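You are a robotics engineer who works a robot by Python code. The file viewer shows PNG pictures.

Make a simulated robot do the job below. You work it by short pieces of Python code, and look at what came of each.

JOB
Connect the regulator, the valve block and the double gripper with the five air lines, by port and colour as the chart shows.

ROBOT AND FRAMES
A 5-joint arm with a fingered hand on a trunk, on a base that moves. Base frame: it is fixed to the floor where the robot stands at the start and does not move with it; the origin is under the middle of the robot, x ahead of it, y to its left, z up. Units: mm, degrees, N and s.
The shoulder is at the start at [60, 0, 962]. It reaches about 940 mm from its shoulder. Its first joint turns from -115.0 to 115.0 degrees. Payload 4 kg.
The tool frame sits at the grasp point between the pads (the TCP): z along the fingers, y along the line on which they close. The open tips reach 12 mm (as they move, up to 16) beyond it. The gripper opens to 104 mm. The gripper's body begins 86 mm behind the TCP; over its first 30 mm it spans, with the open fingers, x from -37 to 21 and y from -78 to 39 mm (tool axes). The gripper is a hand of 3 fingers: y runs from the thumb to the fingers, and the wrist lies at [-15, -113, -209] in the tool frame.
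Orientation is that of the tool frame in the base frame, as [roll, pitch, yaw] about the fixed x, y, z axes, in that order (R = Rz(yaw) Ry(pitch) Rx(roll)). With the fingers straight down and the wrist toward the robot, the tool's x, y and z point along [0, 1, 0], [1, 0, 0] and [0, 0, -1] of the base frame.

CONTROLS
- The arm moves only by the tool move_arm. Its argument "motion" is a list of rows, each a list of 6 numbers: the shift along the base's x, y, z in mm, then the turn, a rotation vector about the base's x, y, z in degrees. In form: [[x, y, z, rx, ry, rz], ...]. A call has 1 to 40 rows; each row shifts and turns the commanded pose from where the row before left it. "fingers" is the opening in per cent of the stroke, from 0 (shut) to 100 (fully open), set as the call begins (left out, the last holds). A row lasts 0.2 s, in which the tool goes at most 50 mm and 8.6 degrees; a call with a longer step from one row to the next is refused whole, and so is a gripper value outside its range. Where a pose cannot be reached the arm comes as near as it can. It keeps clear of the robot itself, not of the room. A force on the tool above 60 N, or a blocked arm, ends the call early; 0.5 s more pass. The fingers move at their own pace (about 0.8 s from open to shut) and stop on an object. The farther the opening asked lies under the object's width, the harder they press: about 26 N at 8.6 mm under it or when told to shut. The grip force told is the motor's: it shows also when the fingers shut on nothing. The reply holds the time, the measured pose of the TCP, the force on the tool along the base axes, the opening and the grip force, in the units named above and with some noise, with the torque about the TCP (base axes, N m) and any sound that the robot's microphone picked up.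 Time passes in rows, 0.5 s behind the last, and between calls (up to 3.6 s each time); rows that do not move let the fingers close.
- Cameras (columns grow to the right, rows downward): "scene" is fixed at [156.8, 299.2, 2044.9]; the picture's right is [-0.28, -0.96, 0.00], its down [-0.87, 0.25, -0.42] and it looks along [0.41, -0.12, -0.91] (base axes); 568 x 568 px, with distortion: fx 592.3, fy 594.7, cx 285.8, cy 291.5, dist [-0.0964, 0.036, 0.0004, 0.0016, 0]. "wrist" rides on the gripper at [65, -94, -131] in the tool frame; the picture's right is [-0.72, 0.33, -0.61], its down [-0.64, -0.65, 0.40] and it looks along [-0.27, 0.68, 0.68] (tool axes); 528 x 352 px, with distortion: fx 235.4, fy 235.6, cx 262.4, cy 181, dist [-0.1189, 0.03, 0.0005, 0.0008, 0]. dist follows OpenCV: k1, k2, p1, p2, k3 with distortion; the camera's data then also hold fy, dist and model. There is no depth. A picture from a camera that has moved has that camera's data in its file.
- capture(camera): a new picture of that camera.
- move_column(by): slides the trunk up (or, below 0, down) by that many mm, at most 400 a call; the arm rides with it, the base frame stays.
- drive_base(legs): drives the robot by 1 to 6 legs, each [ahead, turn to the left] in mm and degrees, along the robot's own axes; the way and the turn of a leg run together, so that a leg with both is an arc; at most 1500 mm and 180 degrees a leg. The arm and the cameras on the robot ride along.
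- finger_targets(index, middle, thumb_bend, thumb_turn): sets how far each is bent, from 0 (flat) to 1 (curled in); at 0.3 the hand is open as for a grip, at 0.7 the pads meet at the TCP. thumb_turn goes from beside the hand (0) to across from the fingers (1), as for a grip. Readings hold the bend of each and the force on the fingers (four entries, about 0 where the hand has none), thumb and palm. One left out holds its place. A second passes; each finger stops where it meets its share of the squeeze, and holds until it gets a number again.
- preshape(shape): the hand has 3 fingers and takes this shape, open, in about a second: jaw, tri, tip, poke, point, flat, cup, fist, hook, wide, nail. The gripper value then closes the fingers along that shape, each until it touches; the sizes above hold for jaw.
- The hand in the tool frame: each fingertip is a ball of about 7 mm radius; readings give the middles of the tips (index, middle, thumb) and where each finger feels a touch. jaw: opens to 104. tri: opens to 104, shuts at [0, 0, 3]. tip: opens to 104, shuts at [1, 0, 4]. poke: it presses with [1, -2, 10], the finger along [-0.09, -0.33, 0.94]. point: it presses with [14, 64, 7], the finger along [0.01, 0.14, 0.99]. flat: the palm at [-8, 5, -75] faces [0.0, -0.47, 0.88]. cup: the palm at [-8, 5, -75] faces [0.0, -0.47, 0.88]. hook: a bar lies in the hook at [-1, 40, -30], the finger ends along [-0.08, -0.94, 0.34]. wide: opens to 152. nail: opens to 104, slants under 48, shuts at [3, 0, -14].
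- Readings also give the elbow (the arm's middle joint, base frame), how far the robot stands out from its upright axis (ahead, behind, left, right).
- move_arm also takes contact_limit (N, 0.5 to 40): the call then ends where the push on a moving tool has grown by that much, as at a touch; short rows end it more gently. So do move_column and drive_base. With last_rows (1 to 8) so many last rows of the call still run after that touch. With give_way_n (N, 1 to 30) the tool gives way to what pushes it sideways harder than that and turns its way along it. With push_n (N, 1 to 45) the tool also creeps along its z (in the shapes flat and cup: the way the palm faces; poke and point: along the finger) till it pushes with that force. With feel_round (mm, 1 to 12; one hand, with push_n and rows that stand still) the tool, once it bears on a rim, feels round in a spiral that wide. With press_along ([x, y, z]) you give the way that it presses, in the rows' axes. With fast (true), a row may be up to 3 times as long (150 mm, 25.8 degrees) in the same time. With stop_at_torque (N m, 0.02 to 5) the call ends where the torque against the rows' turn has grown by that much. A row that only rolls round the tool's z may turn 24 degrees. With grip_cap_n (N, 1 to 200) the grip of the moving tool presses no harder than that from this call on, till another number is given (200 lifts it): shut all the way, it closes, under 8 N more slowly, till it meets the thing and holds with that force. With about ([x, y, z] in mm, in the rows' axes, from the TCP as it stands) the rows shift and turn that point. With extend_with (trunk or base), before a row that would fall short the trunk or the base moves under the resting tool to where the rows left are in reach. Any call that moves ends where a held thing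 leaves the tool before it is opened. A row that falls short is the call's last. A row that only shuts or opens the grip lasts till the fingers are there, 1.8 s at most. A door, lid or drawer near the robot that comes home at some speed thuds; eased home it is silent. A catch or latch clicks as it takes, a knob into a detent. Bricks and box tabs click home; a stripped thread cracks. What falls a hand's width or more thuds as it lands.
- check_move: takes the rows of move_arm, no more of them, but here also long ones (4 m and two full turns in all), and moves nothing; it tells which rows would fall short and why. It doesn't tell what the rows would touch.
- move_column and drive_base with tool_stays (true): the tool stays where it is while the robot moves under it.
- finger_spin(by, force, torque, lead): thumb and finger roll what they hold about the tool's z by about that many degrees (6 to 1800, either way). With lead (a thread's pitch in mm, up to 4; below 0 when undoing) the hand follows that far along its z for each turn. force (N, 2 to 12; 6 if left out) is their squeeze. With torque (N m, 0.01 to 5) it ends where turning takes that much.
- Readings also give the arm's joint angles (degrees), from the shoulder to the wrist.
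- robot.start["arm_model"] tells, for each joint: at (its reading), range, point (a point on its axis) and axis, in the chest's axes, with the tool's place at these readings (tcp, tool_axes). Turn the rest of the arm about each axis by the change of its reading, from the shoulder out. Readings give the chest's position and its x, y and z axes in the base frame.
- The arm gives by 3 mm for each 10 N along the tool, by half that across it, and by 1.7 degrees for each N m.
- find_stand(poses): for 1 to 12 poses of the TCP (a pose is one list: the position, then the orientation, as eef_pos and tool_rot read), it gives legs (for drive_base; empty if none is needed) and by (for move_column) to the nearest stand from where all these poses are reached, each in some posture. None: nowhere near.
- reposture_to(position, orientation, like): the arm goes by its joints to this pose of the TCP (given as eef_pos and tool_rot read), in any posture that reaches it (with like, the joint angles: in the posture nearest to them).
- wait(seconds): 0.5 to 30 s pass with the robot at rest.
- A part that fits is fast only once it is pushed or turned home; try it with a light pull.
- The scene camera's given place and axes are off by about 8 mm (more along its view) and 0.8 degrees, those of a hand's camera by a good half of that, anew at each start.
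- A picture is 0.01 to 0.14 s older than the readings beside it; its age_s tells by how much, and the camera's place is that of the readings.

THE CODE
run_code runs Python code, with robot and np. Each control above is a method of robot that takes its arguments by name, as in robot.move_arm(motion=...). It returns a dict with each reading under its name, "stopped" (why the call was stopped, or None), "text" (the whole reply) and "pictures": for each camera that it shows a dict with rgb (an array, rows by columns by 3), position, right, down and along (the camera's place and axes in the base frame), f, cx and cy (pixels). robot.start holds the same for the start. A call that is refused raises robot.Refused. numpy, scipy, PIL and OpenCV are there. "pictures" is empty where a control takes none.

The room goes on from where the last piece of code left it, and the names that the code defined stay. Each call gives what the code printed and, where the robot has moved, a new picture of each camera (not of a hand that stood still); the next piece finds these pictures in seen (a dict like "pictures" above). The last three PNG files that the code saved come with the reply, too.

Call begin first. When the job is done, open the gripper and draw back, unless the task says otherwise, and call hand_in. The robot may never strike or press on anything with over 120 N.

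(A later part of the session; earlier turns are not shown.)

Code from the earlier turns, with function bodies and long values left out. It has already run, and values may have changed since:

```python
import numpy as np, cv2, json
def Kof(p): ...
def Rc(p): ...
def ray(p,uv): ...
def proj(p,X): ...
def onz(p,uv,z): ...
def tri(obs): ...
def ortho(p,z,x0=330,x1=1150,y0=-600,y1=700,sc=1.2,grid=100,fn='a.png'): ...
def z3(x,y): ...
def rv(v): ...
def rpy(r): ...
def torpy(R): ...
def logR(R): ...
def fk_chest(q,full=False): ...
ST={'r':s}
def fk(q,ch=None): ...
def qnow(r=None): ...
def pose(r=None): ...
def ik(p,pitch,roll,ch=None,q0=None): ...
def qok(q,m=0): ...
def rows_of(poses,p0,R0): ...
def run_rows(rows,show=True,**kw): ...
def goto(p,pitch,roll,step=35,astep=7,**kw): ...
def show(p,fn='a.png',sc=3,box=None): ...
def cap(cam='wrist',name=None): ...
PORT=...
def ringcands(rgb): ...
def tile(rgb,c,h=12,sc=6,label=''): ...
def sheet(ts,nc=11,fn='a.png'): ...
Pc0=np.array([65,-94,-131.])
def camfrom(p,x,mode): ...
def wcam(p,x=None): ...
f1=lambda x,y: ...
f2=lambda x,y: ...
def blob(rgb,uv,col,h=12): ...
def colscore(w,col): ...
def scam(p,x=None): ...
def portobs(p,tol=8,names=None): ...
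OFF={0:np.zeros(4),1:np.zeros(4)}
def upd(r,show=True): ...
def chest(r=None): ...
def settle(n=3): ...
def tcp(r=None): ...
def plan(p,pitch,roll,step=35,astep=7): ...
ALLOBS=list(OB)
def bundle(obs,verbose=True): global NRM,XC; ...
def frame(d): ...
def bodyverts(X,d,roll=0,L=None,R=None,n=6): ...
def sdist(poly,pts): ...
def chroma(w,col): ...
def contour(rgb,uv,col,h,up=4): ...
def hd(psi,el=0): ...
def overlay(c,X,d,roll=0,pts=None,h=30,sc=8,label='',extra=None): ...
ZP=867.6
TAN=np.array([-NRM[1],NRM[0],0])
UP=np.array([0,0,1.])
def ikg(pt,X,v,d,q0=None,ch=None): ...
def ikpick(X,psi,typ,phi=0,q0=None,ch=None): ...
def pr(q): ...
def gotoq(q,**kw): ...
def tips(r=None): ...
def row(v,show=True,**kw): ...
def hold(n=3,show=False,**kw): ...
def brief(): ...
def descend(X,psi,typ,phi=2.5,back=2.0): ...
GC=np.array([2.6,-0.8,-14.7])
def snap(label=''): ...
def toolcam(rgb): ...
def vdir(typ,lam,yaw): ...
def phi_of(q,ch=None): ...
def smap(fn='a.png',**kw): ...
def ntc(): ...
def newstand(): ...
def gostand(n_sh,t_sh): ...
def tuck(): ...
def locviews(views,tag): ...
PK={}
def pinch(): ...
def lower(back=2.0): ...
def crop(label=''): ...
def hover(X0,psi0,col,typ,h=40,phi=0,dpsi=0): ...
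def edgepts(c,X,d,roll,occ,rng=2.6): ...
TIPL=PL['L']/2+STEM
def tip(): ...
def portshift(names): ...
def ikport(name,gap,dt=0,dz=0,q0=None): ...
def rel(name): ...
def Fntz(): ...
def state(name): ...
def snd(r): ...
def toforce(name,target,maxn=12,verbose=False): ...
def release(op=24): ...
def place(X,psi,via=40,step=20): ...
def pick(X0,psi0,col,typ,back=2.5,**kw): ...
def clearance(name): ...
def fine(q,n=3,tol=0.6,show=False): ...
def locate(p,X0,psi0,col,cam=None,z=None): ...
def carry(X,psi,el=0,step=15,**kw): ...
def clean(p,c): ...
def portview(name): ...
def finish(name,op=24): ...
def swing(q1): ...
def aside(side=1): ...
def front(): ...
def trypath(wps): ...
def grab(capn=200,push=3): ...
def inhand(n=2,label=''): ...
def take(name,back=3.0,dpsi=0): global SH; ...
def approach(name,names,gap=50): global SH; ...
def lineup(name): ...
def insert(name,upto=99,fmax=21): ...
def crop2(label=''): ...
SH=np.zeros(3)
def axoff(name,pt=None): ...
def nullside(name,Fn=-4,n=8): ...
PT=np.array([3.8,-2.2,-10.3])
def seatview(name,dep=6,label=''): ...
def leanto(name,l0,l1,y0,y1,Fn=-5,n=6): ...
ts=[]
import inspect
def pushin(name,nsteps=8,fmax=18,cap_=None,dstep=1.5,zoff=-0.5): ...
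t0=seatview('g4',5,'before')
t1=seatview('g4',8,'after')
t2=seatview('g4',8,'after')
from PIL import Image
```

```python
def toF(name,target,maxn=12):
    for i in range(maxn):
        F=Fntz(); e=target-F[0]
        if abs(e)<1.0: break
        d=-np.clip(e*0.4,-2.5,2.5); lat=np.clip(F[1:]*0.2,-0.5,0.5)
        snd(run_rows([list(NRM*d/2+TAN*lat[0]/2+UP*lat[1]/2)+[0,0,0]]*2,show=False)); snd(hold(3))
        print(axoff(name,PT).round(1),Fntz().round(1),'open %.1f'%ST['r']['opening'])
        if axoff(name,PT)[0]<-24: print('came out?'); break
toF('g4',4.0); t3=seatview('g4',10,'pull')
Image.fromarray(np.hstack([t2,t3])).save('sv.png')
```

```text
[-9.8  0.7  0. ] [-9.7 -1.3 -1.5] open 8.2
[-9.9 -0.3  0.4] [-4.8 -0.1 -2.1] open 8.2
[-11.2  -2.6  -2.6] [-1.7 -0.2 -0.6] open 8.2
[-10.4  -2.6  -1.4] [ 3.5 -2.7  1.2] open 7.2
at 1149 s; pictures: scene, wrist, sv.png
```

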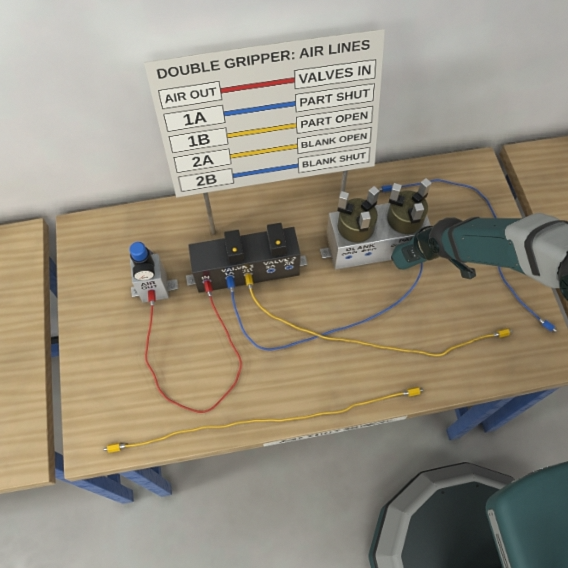

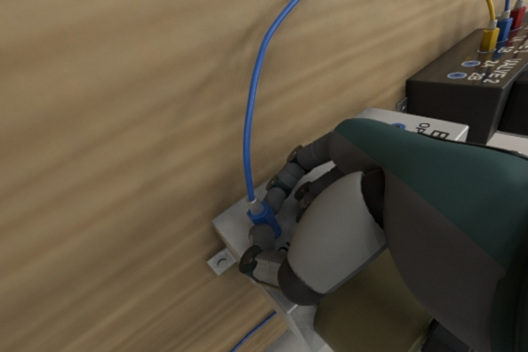

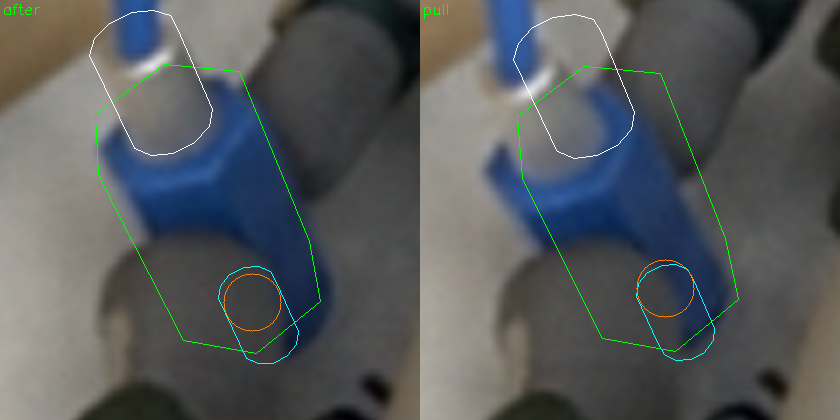

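```python
toF('g4',0); release(24); settle(1); p=cap()
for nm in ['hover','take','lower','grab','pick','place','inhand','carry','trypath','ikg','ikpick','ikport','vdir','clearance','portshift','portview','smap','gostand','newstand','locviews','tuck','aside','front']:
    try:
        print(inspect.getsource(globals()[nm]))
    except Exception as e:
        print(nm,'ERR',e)
```

```text
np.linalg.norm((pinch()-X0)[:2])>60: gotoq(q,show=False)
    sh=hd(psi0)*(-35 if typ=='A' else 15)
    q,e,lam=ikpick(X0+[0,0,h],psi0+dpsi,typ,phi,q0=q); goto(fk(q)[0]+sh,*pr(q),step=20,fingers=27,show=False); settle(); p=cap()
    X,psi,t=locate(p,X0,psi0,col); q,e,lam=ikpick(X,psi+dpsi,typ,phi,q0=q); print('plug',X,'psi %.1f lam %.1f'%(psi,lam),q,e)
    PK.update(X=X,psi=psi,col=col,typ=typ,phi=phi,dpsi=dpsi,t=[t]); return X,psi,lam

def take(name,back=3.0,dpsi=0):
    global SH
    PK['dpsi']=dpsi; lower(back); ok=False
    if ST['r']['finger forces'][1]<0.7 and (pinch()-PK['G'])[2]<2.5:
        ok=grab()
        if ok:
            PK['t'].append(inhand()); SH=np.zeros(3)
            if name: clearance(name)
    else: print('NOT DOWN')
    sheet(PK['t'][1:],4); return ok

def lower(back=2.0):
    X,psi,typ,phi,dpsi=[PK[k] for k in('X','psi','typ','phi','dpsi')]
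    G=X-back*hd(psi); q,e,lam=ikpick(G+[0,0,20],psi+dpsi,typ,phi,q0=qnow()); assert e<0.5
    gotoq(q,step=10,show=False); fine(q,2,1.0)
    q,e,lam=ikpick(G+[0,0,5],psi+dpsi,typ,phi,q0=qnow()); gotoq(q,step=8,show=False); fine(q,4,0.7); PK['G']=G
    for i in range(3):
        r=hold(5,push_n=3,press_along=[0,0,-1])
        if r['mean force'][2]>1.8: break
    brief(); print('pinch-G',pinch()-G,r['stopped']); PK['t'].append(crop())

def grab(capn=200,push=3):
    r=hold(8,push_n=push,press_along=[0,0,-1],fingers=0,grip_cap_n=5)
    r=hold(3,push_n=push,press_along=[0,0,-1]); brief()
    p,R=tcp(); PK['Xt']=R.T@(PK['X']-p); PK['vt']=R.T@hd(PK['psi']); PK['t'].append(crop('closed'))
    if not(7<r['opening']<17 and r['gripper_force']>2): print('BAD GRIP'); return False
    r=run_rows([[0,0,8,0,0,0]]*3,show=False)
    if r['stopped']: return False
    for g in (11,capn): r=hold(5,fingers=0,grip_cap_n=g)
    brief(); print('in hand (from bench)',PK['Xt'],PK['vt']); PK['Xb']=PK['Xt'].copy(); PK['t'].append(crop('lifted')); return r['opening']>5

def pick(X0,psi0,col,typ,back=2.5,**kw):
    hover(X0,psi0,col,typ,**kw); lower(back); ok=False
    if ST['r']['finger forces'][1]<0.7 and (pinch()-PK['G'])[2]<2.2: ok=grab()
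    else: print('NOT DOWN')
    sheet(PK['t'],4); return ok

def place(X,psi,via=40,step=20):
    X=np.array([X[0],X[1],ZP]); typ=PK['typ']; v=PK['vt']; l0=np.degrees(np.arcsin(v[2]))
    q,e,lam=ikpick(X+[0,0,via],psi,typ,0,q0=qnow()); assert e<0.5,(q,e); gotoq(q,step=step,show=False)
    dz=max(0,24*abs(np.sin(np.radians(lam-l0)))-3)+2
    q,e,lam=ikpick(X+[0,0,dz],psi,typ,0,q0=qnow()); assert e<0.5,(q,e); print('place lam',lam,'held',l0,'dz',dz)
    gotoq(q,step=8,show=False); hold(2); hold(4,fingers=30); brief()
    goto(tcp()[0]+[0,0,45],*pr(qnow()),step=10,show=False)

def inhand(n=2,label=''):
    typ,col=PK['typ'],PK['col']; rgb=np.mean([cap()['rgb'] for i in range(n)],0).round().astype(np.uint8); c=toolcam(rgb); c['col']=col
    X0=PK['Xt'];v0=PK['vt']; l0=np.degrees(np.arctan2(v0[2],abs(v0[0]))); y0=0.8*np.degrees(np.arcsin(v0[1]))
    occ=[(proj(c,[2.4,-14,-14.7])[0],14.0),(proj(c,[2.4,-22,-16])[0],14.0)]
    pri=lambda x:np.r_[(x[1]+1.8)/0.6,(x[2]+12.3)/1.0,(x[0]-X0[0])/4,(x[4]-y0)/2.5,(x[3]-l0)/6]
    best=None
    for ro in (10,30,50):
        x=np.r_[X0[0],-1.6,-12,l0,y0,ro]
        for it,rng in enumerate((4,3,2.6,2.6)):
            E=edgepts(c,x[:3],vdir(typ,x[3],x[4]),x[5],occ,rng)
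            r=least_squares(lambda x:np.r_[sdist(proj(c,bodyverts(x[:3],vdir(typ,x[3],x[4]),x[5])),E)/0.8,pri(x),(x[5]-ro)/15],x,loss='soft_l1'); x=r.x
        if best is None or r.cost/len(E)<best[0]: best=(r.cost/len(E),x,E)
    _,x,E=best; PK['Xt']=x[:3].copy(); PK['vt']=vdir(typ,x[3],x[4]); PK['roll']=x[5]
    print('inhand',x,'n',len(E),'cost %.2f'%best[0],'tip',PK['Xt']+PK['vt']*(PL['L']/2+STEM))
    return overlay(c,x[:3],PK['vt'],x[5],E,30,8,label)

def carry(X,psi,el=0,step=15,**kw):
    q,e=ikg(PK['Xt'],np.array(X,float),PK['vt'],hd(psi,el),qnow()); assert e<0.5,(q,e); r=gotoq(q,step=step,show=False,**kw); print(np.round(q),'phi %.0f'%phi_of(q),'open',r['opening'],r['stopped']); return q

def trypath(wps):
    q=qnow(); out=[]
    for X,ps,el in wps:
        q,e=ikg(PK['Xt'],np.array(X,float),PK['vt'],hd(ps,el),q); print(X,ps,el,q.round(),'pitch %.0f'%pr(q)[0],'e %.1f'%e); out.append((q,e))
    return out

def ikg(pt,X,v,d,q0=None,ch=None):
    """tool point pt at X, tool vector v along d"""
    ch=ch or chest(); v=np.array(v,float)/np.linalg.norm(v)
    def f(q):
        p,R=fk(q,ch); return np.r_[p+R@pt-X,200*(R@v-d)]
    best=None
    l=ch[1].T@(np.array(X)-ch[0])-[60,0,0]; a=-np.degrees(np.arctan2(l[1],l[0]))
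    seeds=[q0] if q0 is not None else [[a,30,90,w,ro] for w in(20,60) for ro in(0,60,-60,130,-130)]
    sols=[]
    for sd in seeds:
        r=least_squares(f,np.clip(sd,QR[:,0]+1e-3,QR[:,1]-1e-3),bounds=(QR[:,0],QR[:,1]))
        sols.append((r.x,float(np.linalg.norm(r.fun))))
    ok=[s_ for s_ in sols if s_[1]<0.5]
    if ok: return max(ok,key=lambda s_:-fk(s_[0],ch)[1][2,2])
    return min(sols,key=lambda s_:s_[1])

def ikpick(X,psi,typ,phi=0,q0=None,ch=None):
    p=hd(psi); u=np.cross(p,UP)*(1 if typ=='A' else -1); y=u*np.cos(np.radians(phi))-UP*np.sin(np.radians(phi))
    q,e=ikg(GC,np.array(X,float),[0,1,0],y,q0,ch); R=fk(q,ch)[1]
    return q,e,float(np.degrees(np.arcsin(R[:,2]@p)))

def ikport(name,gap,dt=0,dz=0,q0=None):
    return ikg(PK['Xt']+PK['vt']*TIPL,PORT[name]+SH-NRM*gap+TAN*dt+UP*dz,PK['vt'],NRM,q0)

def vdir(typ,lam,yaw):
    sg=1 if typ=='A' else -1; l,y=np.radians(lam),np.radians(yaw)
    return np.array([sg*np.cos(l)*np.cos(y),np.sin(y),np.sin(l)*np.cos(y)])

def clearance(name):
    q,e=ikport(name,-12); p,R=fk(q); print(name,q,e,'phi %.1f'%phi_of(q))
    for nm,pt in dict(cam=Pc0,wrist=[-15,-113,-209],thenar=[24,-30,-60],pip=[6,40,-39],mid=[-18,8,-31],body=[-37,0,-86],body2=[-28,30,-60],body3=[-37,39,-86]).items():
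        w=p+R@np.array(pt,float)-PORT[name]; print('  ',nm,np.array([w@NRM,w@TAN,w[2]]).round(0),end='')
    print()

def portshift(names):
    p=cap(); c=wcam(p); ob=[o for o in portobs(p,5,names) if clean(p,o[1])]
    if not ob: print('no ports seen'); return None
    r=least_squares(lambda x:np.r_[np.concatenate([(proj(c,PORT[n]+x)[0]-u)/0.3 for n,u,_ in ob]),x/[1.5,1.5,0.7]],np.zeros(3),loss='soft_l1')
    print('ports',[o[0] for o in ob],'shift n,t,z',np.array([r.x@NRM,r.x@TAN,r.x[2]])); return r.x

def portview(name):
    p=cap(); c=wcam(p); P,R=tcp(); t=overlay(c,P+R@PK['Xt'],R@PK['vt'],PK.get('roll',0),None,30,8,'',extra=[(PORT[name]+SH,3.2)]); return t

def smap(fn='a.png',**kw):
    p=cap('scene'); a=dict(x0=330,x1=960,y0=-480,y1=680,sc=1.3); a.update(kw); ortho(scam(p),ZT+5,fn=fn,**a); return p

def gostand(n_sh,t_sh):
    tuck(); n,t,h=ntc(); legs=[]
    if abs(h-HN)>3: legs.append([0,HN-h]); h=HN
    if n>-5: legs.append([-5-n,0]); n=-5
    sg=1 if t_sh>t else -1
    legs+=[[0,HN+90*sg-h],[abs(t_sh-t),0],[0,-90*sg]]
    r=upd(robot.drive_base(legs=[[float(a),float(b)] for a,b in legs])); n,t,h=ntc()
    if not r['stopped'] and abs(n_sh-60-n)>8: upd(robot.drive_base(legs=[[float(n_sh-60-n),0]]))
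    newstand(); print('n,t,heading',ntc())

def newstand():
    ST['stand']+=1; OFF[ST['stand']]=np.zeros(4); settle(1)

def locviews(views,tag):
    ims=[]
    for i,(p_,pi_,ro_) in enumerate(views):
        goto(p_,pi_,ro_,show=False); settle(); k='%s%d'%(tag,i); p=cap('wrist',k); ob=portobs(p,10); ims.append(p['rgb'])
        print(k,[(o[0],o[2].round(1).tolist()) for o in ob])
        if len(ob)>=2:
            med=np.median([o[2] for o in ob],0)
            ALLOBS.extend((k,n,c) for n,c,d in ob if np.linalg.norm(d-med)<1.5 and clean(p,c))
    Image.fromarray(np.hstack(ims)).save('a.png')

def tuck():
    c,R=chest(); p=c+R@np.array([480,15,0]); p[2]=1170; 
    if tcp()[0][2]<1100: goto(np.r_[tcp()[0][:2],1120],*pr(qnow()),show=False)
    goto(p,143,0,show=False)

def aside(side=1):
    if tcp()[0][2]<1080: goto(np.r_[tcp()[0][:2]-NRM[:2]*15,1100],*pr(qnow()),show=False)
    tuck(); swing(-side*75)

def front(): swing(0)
at 1165 s; pictures: scene, wrist
```

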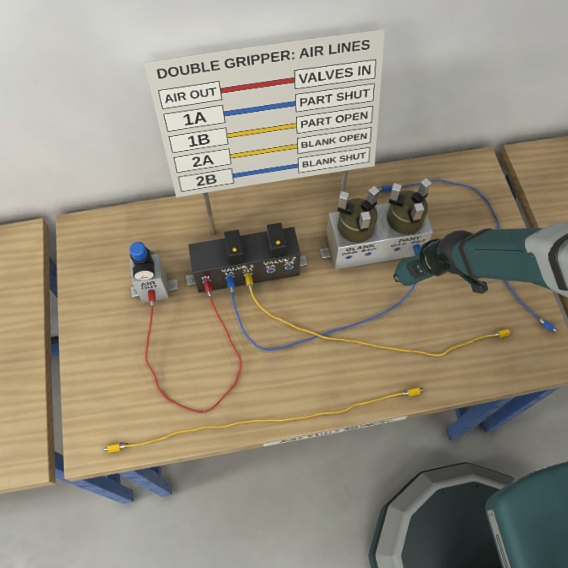

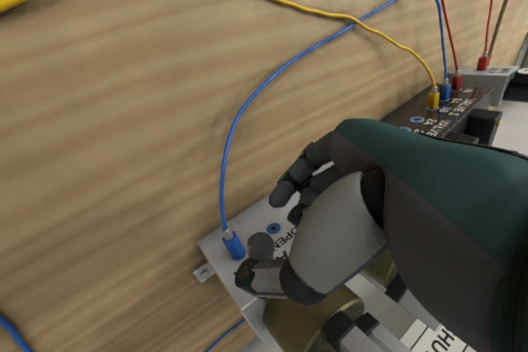

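```python
aside(-1); p=smap(); print(ntc())
```

```text
(np.float64(29.241429722291198), np.float64(-222.9068511763446), np.float64(-5.880949563718606))
at 1176 s; pictures: scene, wrist, a.png
```

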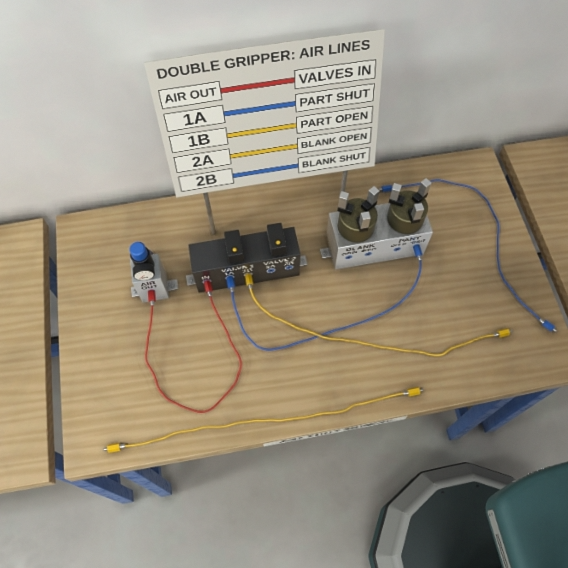

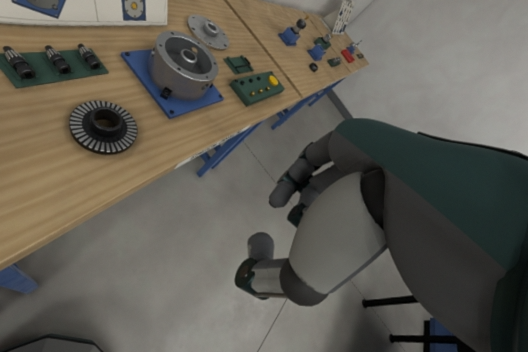

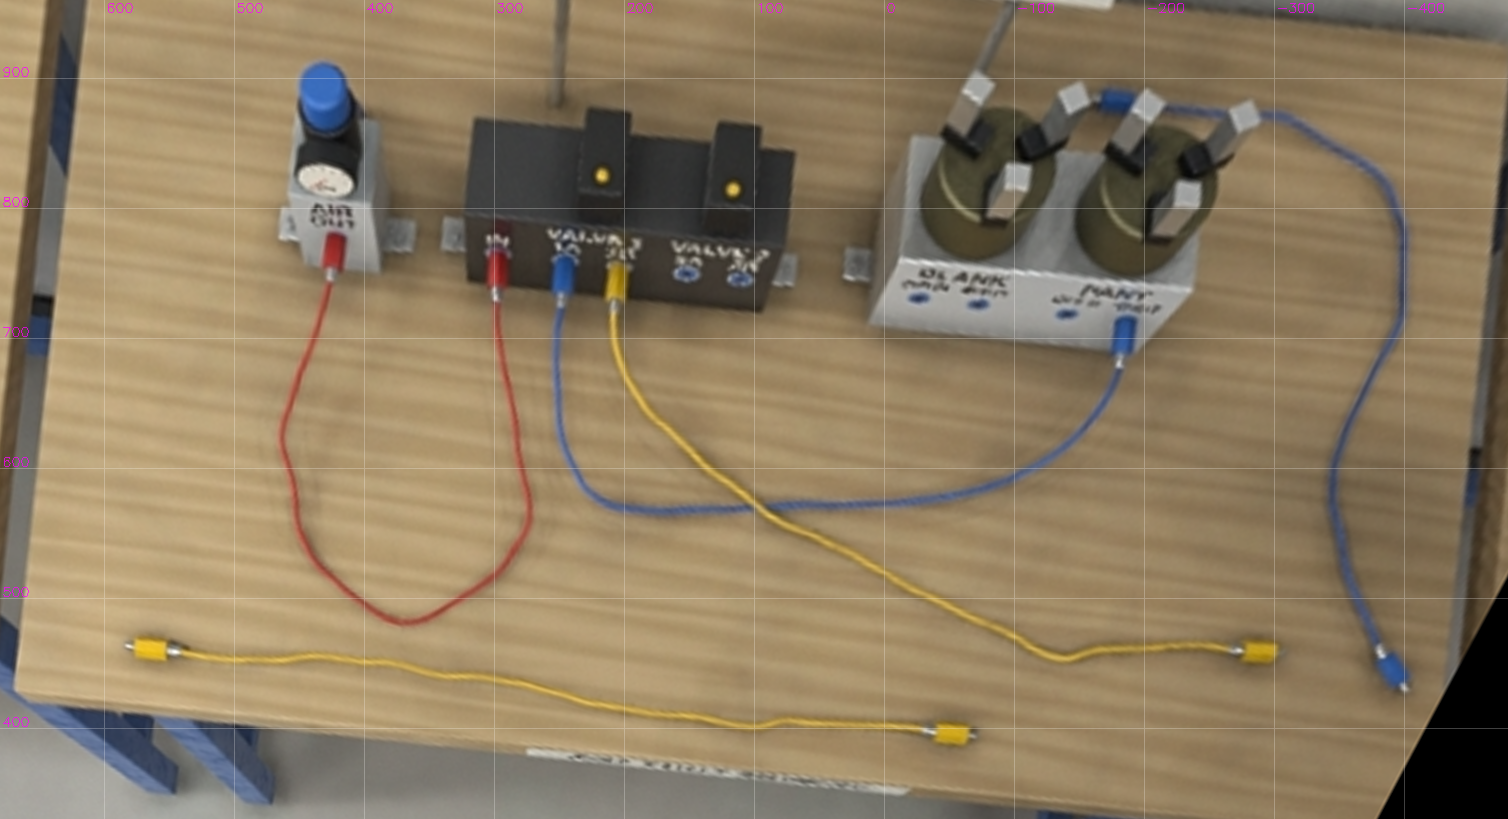

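```python
print(TIPL, GC, PT)
c0,R0=chest(); n0,t0_,h0=ntc()
def chat(n_c,t_c,dz=0):
    return (c0+NRM*(n_c-n0)+TAN*(t_c-t0_)+UP*dz,R0)
def evalport(name,typ,lam,ch):
    v=vdir(typ,lam,0); q,e=ikg(PT,PORT[name]-NRM*12,v,NRM,None,ch); p,R=fk(q,ch)
    out={}
    for nm,pt in dict(cam=Pc0,wrist=[-15,-113,-209],thenar=[24,-30,-60],pip=[6,40,-39],mid=[-18,8,-31],body=[-37,0,-86],body3=[-37,39,-86]).items():
        w=p+R@np.array(pt,float)-PORT[name]; out[nm]=np.array([w@NRM,w@TAN,w[2]]).round(0).tolist()
    return q.round(),round(e,1),'ydir t,z',(R[:,1]@TAN).round(2),R[2,1].round(2),out
for tc in (-222,-150,-100,-50,-29,0):
    ch=chat(29,tc); q,e,lam=ikpick(np.array([458,-289,ZP]),-92,'B',0,None,ch)
    print(tc,'pick lam %.1f e %.1f'%(lam,e),q.round()); print('   ',evalport('g3','B',28,ch))
print('g4 as done',evalport('g4','B',32,chat(29,-222)))
```

```text
21.9 [  2.6  -0.8 -14.7] [  3.8  -2.2 -10.3]
-222 pick lam 6.3 e 0.0 [  4.  48. 136. -42. -10.]
    (array([-18.,  57.,  84.,  16., -87.]), 0.0, 'ydir t,z', np.float64(0.84), np.float64(-0.54), {'cam': [-123.0, -35.0, 115.0], 'wrist': [-89.0, 6.0, 215.0], 'thenar': [-53.0, -5.0, 44.0], 'pip': [-27.0, 49.0, -2.0], 'mid': [-2.0, 24.0, 19.0], 'body': [-12.0, 48.0, 71.0], 'body3': [-12.0, 81.0, 50.0]})
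-150 pick lam 13.8 e 0.0 [ 14.  49. 135. -43. -22.]
    (array([-12.,  55.,  88.,  14., -94.]), 0.0, 'ydir t,z', np.float64(0.82), np.float64(-0.58), {'cam': [-123.0, -30.0, 117.0], 'wrist': [-89.0, 16.0, 214.0], 'thenar': [-53.0, -3.0, 44.0], 'pip': [-27.0, 48.0, -5.0], 'mid': [-2.0, 25.0, 17.0], 'body': [-12.0, 52.0, 69.0], 'body3': [-12.0, 83.0, 46.0]})
-100 pick lam 19.2 e 0.0 [ 20.  50. 134. -45. -30.]
    (array([ -8.,  54.,  90.,  13., -99.]), 0.0, 'ydir t,z', np.float64(0.8), np.float64(-0.6), {'cam': [-123.0, -26.0, 118.0], 'wrist': [-89.0, 23.0, 214.0], 'thenar': [-53.0, -1.0, 44.0], 'pip': [-27.0, 48.0, -6.0], 'mid': [-2.0, 25.0, 17.0], 'body': [-12.0, 54.0, 67.0], 'body3': [-12.0, 85.0, 44.0]})
-50 pick lam 24.9 e 0.0 [ 25.  51. 132. -46. -38.]
    (array([  -3.,   54.,   91.,   13., -104.]), 0.0, 'ydir t,z', np.float64(0.78), np.float64(-0.63), {'cam': [-123.0, -22.0, 118.0], 'wrist': [-89.0, 30.0, 213.0], 'thenar': [-53.0, 0.0, 44.0], 'pip': [-27.0, 48.0, -8.0], 'mid': [-2.0, 26.0, 16.0], 'body': [-12.0, 56.0, 65.0], 'body3': [-12.0, 86.0, 41.0]})
-29 pick lam 27.4 e 0.0 [ 28.  52. 130. -47. -41.]
    (array([  -1.,   54.,   92.,   13., -106.]), 0.0, 'ydir t,z', np.float64(0.77), np.float64(-0.64), {'cam': [-123.0, -21.0, 119.0], 'wrist': [-89.0, 33.0, 212.0], 'thenar': [-53.0, 1.0, 44.0], 'pip': [-27.0, 48.0, -8.0], 'mid': [-2.0, 26.0, 15.0], 'body': [-12.0, 57.0, 65.0], 'body3': [-12.0, 87.0, 40.0]})
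0 pick lam 30.9 e 0.0 [ 30.  53. 129. -48. -45.]
    (array([   2.,   54.,   91.,   13., -109.]), 0.0, 'ydir t,z', np.float64(0.75), np.float64(-0.66), {'cam': [-123.0, -18.0, 119.0], 'wrist': [-89.0, 37.0, 212.0], 'thenar': [-53.0, 2.0, 44.0], 'pip': [-27.0, 48.0, -9.0], 'mid': [-2.0, 26.0, 15.0], 'body': [-12.0, 58.0, 63.0], 'body3': [-12.0, 87.0, 38.0]})
g4 as done (array([-15.,  55.,  90.,   9., -94.]), 0.0, 'ydir t,z', np.float64(0.83), np.float64(-0.57), {'cam': [-128.0, -36.0, 110.0], 'wrist': [-101.0, 9.0, 210.0], 'thenar': [-55.0, -5.0, 42.0], 'pip': [-29.0, 48.0, -5.0], 'mid': [-4.0, 25.0, 18.0], 'body': [-18.0, 50.0, 70.0], 'body3': [-18.0, 82.0, 48.0]})
at 1176 s; pictures: none, as the robot has not moved
```

```python
front(); gostand(90,-20)
locviews([([600,-60,985],140,10),([620,60,975],138,10)],'s%d_'%ST['stand']); bundle(ALLOBS,False); print(OFF[ST['stand']], ntc())
```

```text
t 1190.4 p [ 472.34  -46.08 1171.47] F [0.1, 0.1, -0.9] open 25.6 0.0 q [ -0.1  -6.  133.2  15.8   0. ] stop: None
t 1191.8 p [ 508.65  -48.83 1171.28] F [0.9, -0.5, 0.7] open 25.6 0.1 q [ -0.1  -6.  133.2  15.8   0. ] stop: None
n,t,heading (np.float64(30.355215644444993), np.float64(-11.90526430011393), np.float64(-5.963721886648168))
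s8_0 [('2A', [-0.2, 0.4]), ('2B', [-0.1, 0.3]), ('g1', [-0.1, 0.5]), ('g2', [-0.1, 0.5])]
s8_1 [('1A', [-7.4, 1.9]), ('2A', [0.6, 0.0]), ('2B', [0.6, 0.0]), ('g3', [3.3, 1.6]), ('g4', [0.2, 7.7])]
[ 0.56 -0.29  0.14  0.03] (np.float64(29.51430746638686), np.float64(-11.987433128644449), np.float64(-5.929856373624347))
at 1198 s; pictures: scene, wrist, a.png
```

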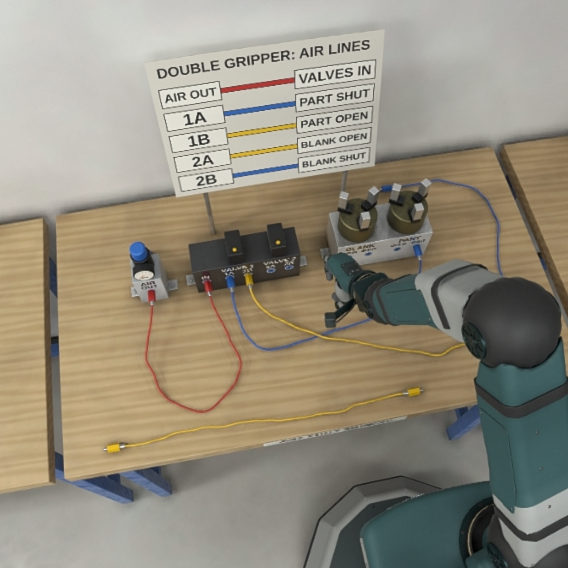

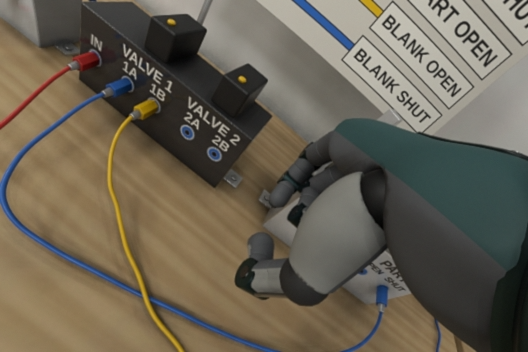

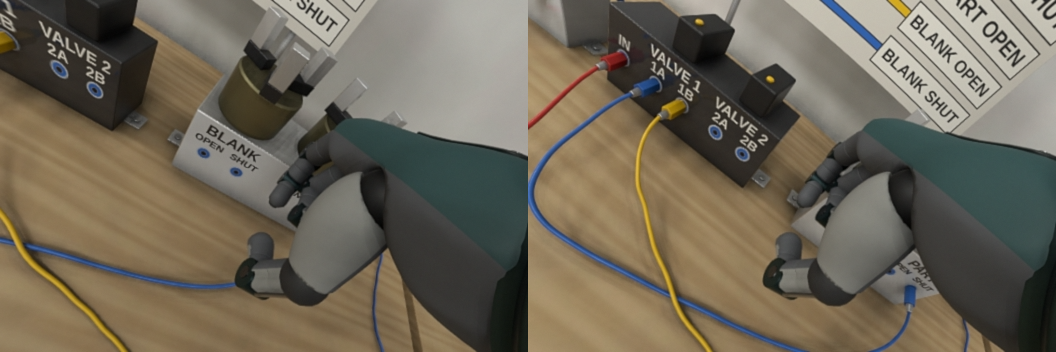

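```python
goto([520,-100,1020],150,0,show=False)
hover([458,-289],-92,'y','B'); sheet(PK['t'],1)
```

```text
plug [ 457.26 -284.06  867.6 ] psi -91.8 lam 29.2 [ 28.77  52.19 129.87 -47.85 -42.85] 2.854973669183299e-13
at 1207 s; pictures: scene, wrist, a.png
```

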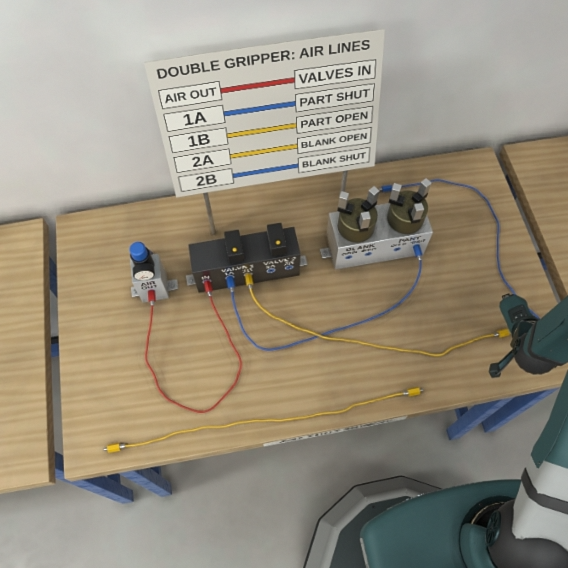

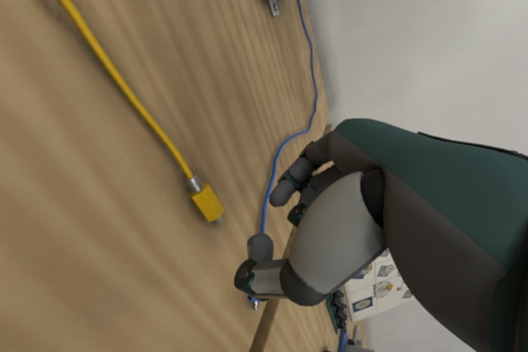

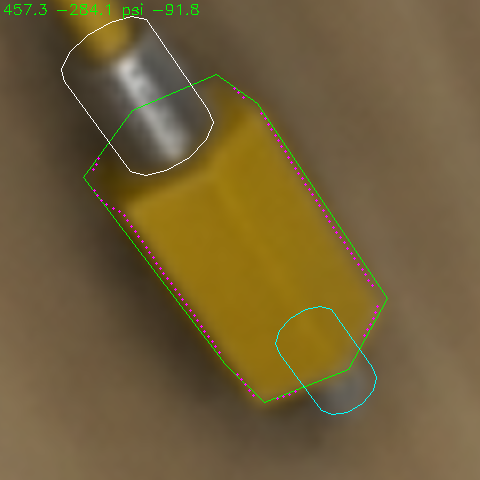

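```python
ok=take('g3',4.0); print(ok)
```

```text
fine err [ 0.9  0.1 -0. ]
fine err [-0.2 -0.1 -0.4]
open 28.1 grip 0.1 ff [4.0, 0.0, 0.0, 0.1, 0.0, 0.0] tips [  2.4  20.3 -13.7   1.7 -22.4 -15.2] touch [[6.3, 17.1, -7.4], None, None] F [-0.04 -0.3   2.72]
pinch-G [-0.23 -0.04  0.67] None
open 11.0 grip 5.1 ff [6.1, 0.0, 0.0, 0.0, 5.2, 0.0] tips [  4.   11.9 -14.5   3.2 -14.  -15.1] touch [[5.6, 7.1, -11.5], None, [3.4, -8.8, -13.5]] F [ 0.01 -0.3   3.79]
open 9.2 grip 11.5 ff [9.4, 0.1, 0.1, 0.1, 9.4, 0.0] tips [  3.7  10.7 -14.4   3.2 -14.  -15.1] touch [[4.3, 6.3, -12.4], None, [4.2, -9.0, -12.2]] F [-0.02 -0.42 -0.31]
in hand (from bench) [ -0.07  -0.95 -11.53] [-0.88  0.    0.48]
inhand [  0.04  -1.9  -10.94  26.02   2.33   5.92] n 62 cost 0.07 tip [-19.62  -1.01  -1.34]
g3 [   0.55   54.05   91.34   12.62 -104.8 ] 2.419836205322105e-13 phi 39.4
   cam [-125.  -17.  117.]   wrist [-88.  34. 211.]   thenar [-54.   1.  43.]   pip [-26.  47. -10.]   mid [-2. 24. 14.]   body [-9. 55. 63.]   body2 [-5. 60. 23.]   body3 [-8. 85. 39.]
True
at 1223 s; pictures: scene, wrist, a.png
```

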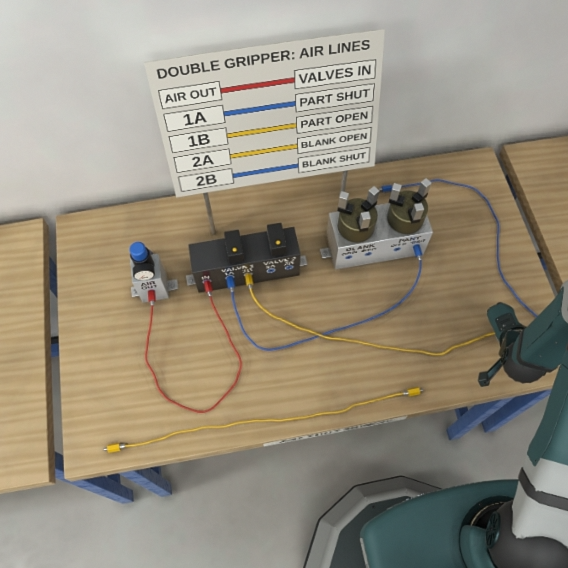

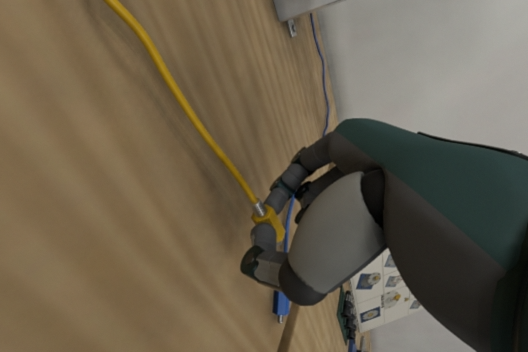

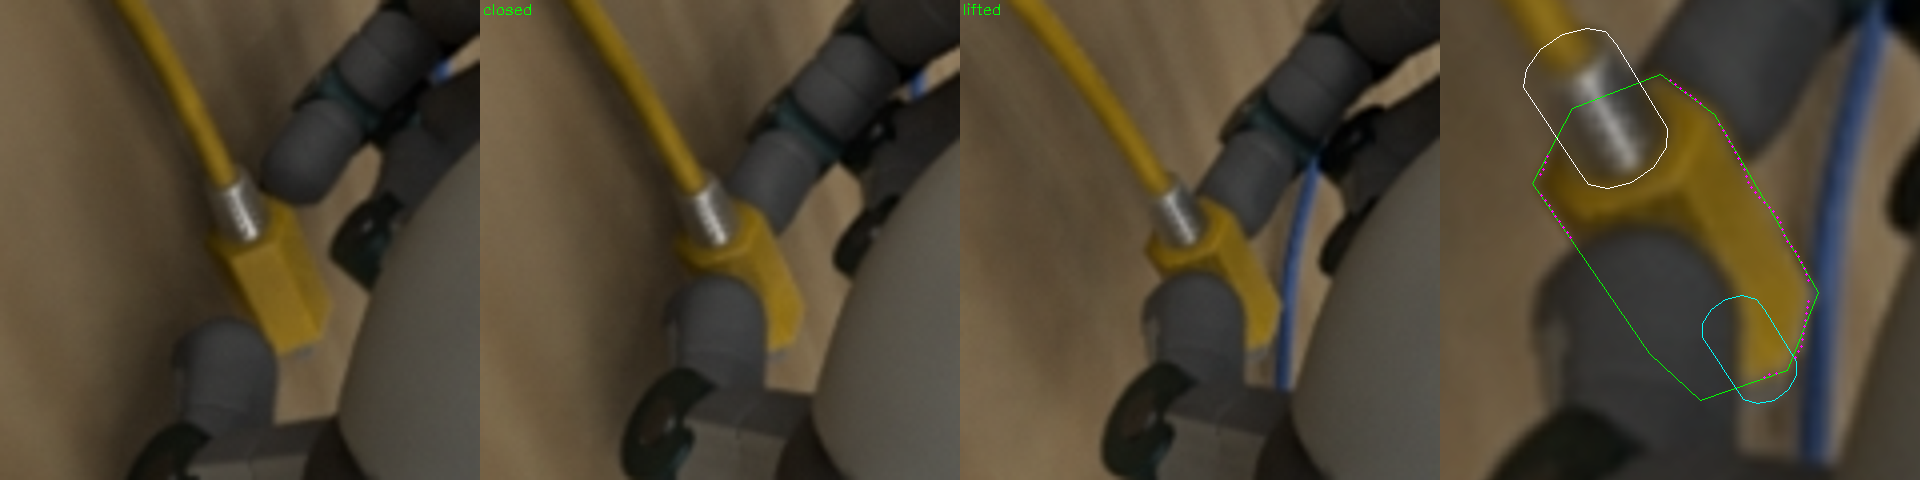

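```python
wps=[([475,-245,905],-78,0),([505,-195,915],-58,0),([545,-145,920],-35,0),([595,-118,920],-14,0)]
out=trypath(wps)
for (q,e) in out:
    assert e<0.5
    r=gotoq(q,step=12,astep=4,show=False); print(r['opening'],r['stopped'])
t=inhand(); sheet([t],1); brief()
```

```text
[475, -245, 905] -78 0 [ 22.  42. 130. -27. -49.] pitch 145 e 0.0
[505, -195, 915] -58 0 [ 14.  40. 126. -14. -63.] pitch 152 e 0.0
[545, -145, 920] -35 0 [  6.  40. 120.  -5. -79.] pitch 156 e 0.0
[595, -118, 920] -14 0 [  1.  44. 112.   2. -97.] pitch 158 e 0.0
9.2 None
9.2 None
9.1 None
9.1 None
inhand [  0.68  -2.03 -10.92  26.96   2.33   5.55] n 58 cost 0.05 tip [-18.82  -1.14  -1.  ]
open 9.1 grip 11.8 ff [10.4, 0.0, 0.0, 0.0, 10.1, 0.1] tips [  3.7  10.7 -14.4   4.1 -13.6 -15.1] touch [[3.7, 7.1, -10.9], None, [4.1, -8.2, -11.2]] F [-0.8  0.   0.4]
at 1230 s; pictures: scene, wrist, a.png
```

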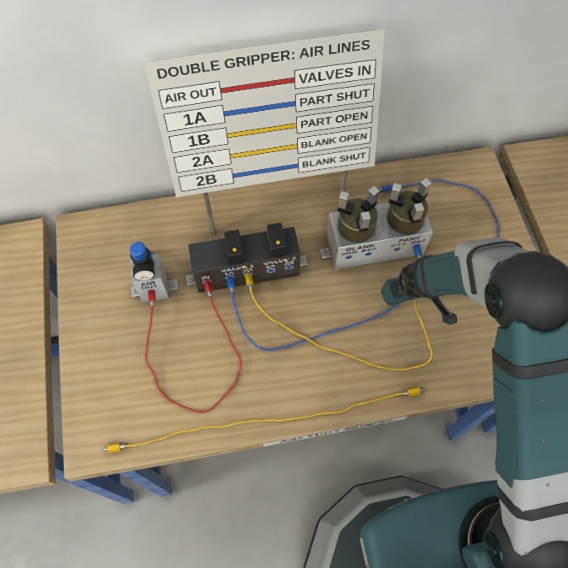

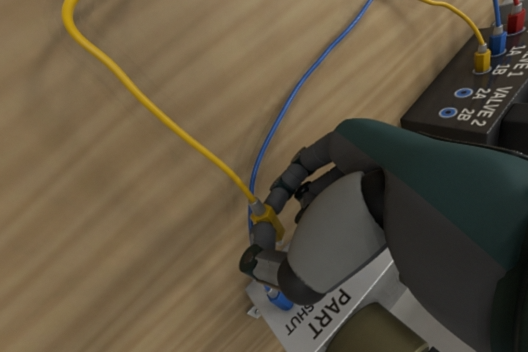

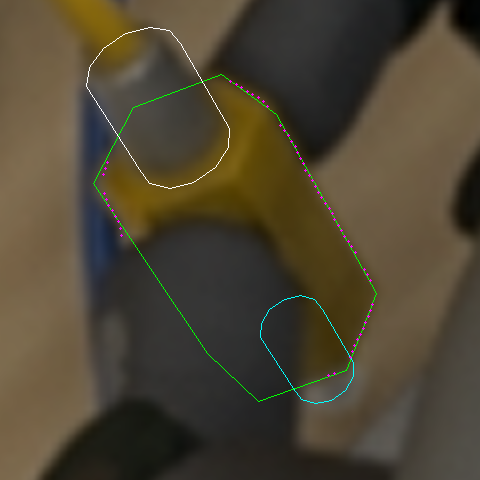

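```python
ok=approach('g3',['2A','2B','g1','g2','g3'],gap=40); print(ok,SH); sheet(PK['t'],3)
```

```text
open 9.1 grip 11.8 ff [10.2, 0.0, 0.0, 0.0, 10.2, 0.0] tips [  3.7  10.7 -14.4   4.1 -13.6 -15.1] touch [[3.3, 7.0, -11.5], None, [4.2, -8.4, -10.9]] F [ 0.02  0.13 -0.46]
inhand [  0.94  -1.97 -11.22  26.87   2.87  11.81] n 50 cost 0.10 tip [-18.57  -0.87  -1.34]
ports ['2A', '2B'] shift n,t,z [-0.13  0.31  0.22]
g3 [   0.52   53.86   92.03   11.11 -104.89] 4.0954141199212045e-12 phi 39.4
   cam [-126.  -17.  115.]   wrist [-91.  34. 210.]   thenar [-54.   1.  42.]   pip [-25.  48. -10.]   mid [-2. 24. 14.]   body [-10.  55.  64.]   body2 [-5. 61. 24.]   body3 [-8. 85. 39.]
fine err [-0.5  0.4 -0.2]
fine err [-0.4  0.2  0.1]
rel [-4.37  0.29  0.06  0.22  0.01] F [ 0.01  0.06 -0.1 ] open 9.1 grip 11.3 ff [9.9, 0.0, 0.1, 0.0, 9.7, 0.1] None []
True [-0.1   0.32  0.22]
at 1241 s; pictures: scene, wrist, a.png
```

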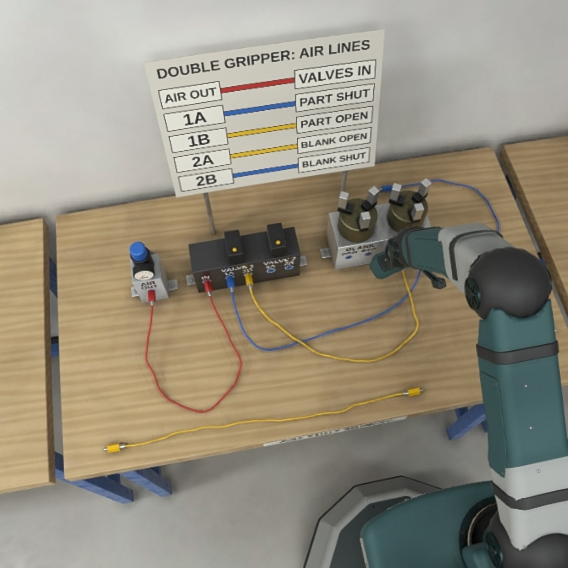

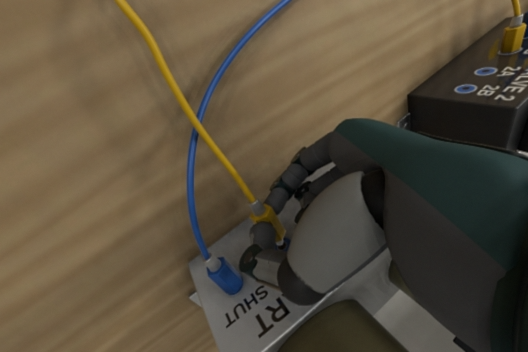

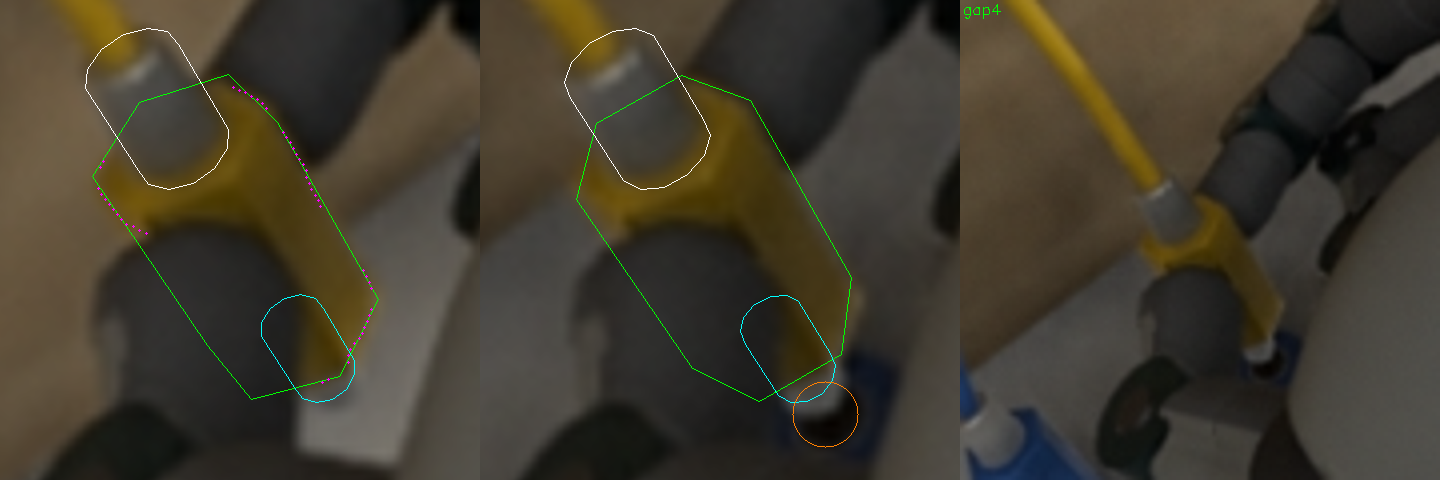

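```python
print(axoff('g3',PT))
run_rows([list(NRM*1.0)+[0,0,0]]*2,show=False); hold(2); print(axoff('g3',PT),Fntz())
sn=pushin('g3',6,fmax=7,cap_=14,zoff=-0.5)
t1=seatview('g3',5,'in'); sheet([t1,cv2.resize(crop('in'),t1.shape[1::-1])],2)
```

```text
[-28.54  -0.94  -1.27]
[-24.85  -0.96  -1.38] [-0.03 -0.1  -0.24]
[-24.5   0.1  -1.6] [-1.  -0.1 -0.3] grip 6 open 8.5 ff [5.6, 0.1, 0.0, 0.0, 6.0, 0.1] 
[-22.8  -0.9  -1.9] [-2.3  0.  -1.8] grip 14 open 8.1 ff [15.6, 0.0, 0.1, 0.0, 12.6, 0.0] 
[-22.1  -1.1  -2.7] [-4.4 -0.6 -3.5] grip 14 open 7.8 ff [16.8, 0.0, 0.0, 0.1, 14.0, 0.0] 
[-20.1  -1.1  -1.4] [-6.1 -0.  -4.6] grip 14 open 8.4 ff [17.1, 0.0, 0.0, 0.0, 14.5, 0.1] 
[-20.   -0.3  -0.9] [-7.9 -0.7 -4.2] grip 14 open 8.4 ff [17.8, 0.1, 0.0, 0.0, 14.8, 0.0]
at 1250 s; pictures: scene, wrist, a.png
```

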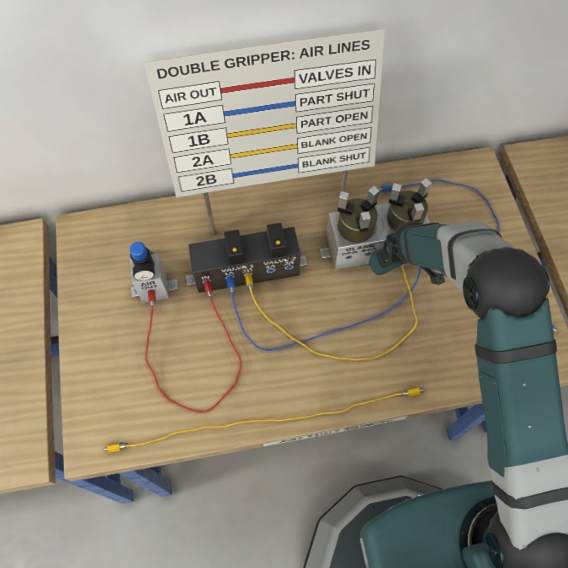

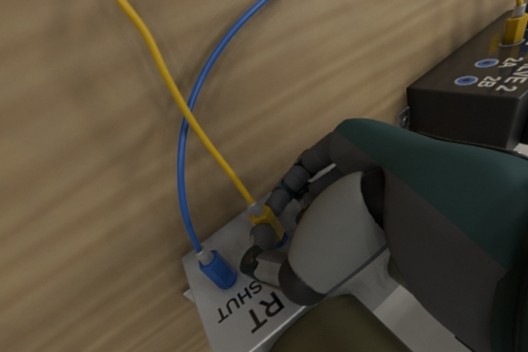

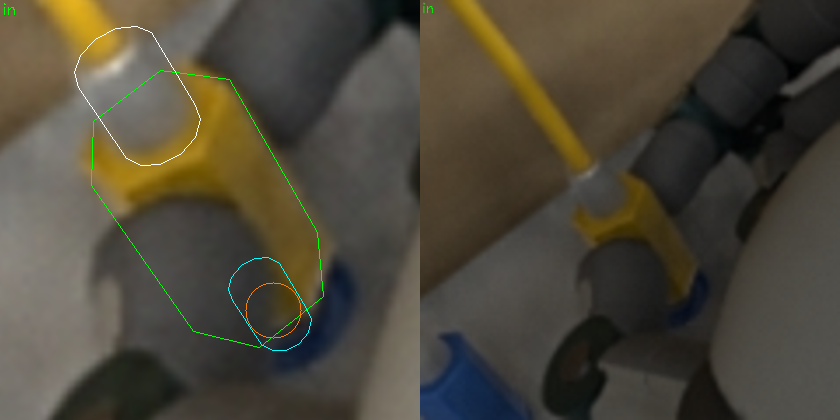

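```python
sn=pushin('g3',3,fmax=13,zoff=-0.3)
if not sn and -Fntz()[0]<14: sn=pushin('g3',4,fmax=16,cap_=18,zoff=-0.3)
t2=seatview('g3',10,'in'); sheet([t1,t2,cv2.resize(crop('in'),t1.shape[1::-1])],3)
```

```text
[-19.2   0.7  -0.9] [-8.5 -2.4 -3.7] grip 14 open 8.4 ff [17.3, 0.0, 0.0, 0.1, 15.9, 0.0] 
[-19.7   0.8  -1.6] [-10.1  -1.7  -4.4] grip 14 open 8.5 ff [17.3, 0.0, 0.0, 0.0, 15.8, 0.0] 
[-17.1   0.8   0.7] [-11.7  -0.7  -3.9] grip 15 open 8.4 ff [17.6, 0.0, 0.1, 0.0, 15.5, 0.0] 
SNAP
[-14.6   0.7  -0.5] [-9.6 -1.6 -2. ] grip 18 open 8.3 ff [17.5, 0.1, 0.0, 0.1, 18.5, 0.0] 
[-14.4   0.7  -0.3] [-10.1  -1.8  -3.3] grip 18 open 8.3 ff [18.7, 0.0, 0.0, 0.0, 18.5, 0.0] 
[-14.    0.7  -0.5] [-10.7  -1.2  -4.1] grip 18 open 8.3 ff [19.2, 0.4, 0.1, 0.0, 18.5, 0.0] 
[-12.3  -0.8  -1.3] [-14.6  -1.7  -1.1] grip 18 open 8.5 ff [19.7, 0.9, 0.0, 0.0, 20.5, 0.0]
at 1259 s; pictures: scene, wrist, a.png
```

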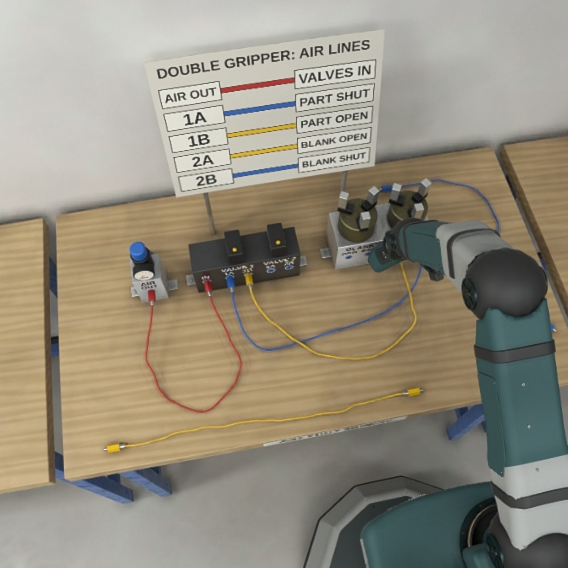

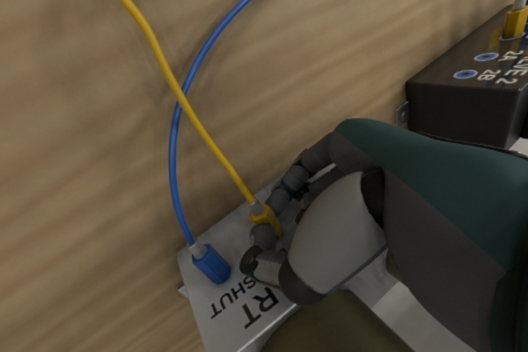

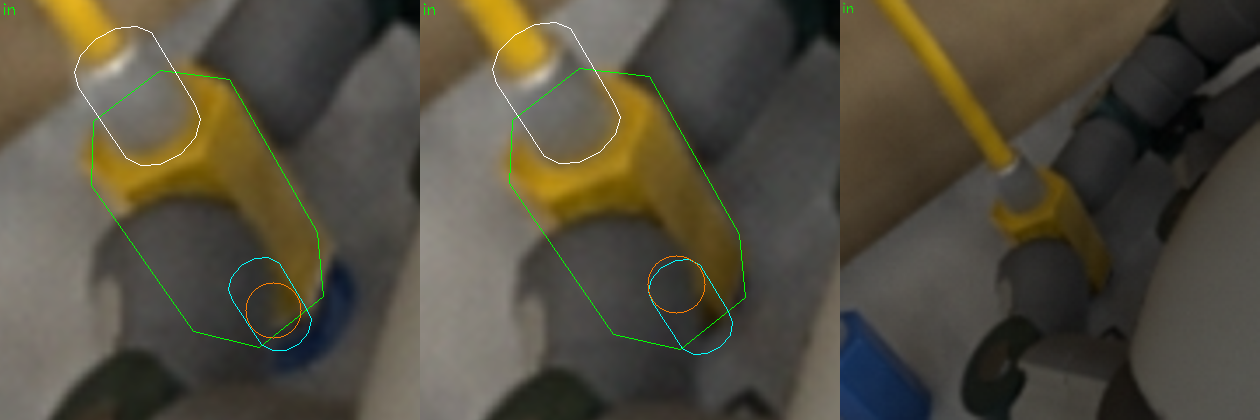

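```python
toF('g3',4.0); toF('g3',0); release(24); settle(1); pw=cap(); Image.fromarray(pw['rgb']).resize((1056,704)).save('w.png')
aside(-1); p=smap()
```

```text
[-13.   -0.8  -0.2] [-9.2 -2.7 -1.7] open 8.5
[-13.9  -0.2  -0.3] [-2.3 -1.1 -2.2] open 8.2
[-15.6  -1.1  -0.4] [ 0.5  1.1 -3.1] open 7.8
[-15.7  -1.5  -0. ] [ 2.6 -2.2  0. ] open 7.0
[-16.2  -1.3  -0.7] [ 5.5 -0.9  1.1] open 7.0
[-15.7  -1.2  -0.6] [ 2.5  0.7 -0.4] open 7.5
[-14.6  -2.3   0.7] [ 4.3  0.6 -0.3] open 7.5
[-14.4  -2.4  -0. ] [ 0.6  0.5 -2.6] open 7.8
open 25.1 grip 0.1 ff [0.1, 0.1, 0.0, 0.0, 0.0, 0.1] tips [  1.5  19.5 -12.9   2.2 -20.4 -14.5] touch None F [-0.03  0.15 -0.57]
after [-0.4  -0.04 -0.1 ]
at 1286 s; pictures: scene, wrist, w.png, a.png
```

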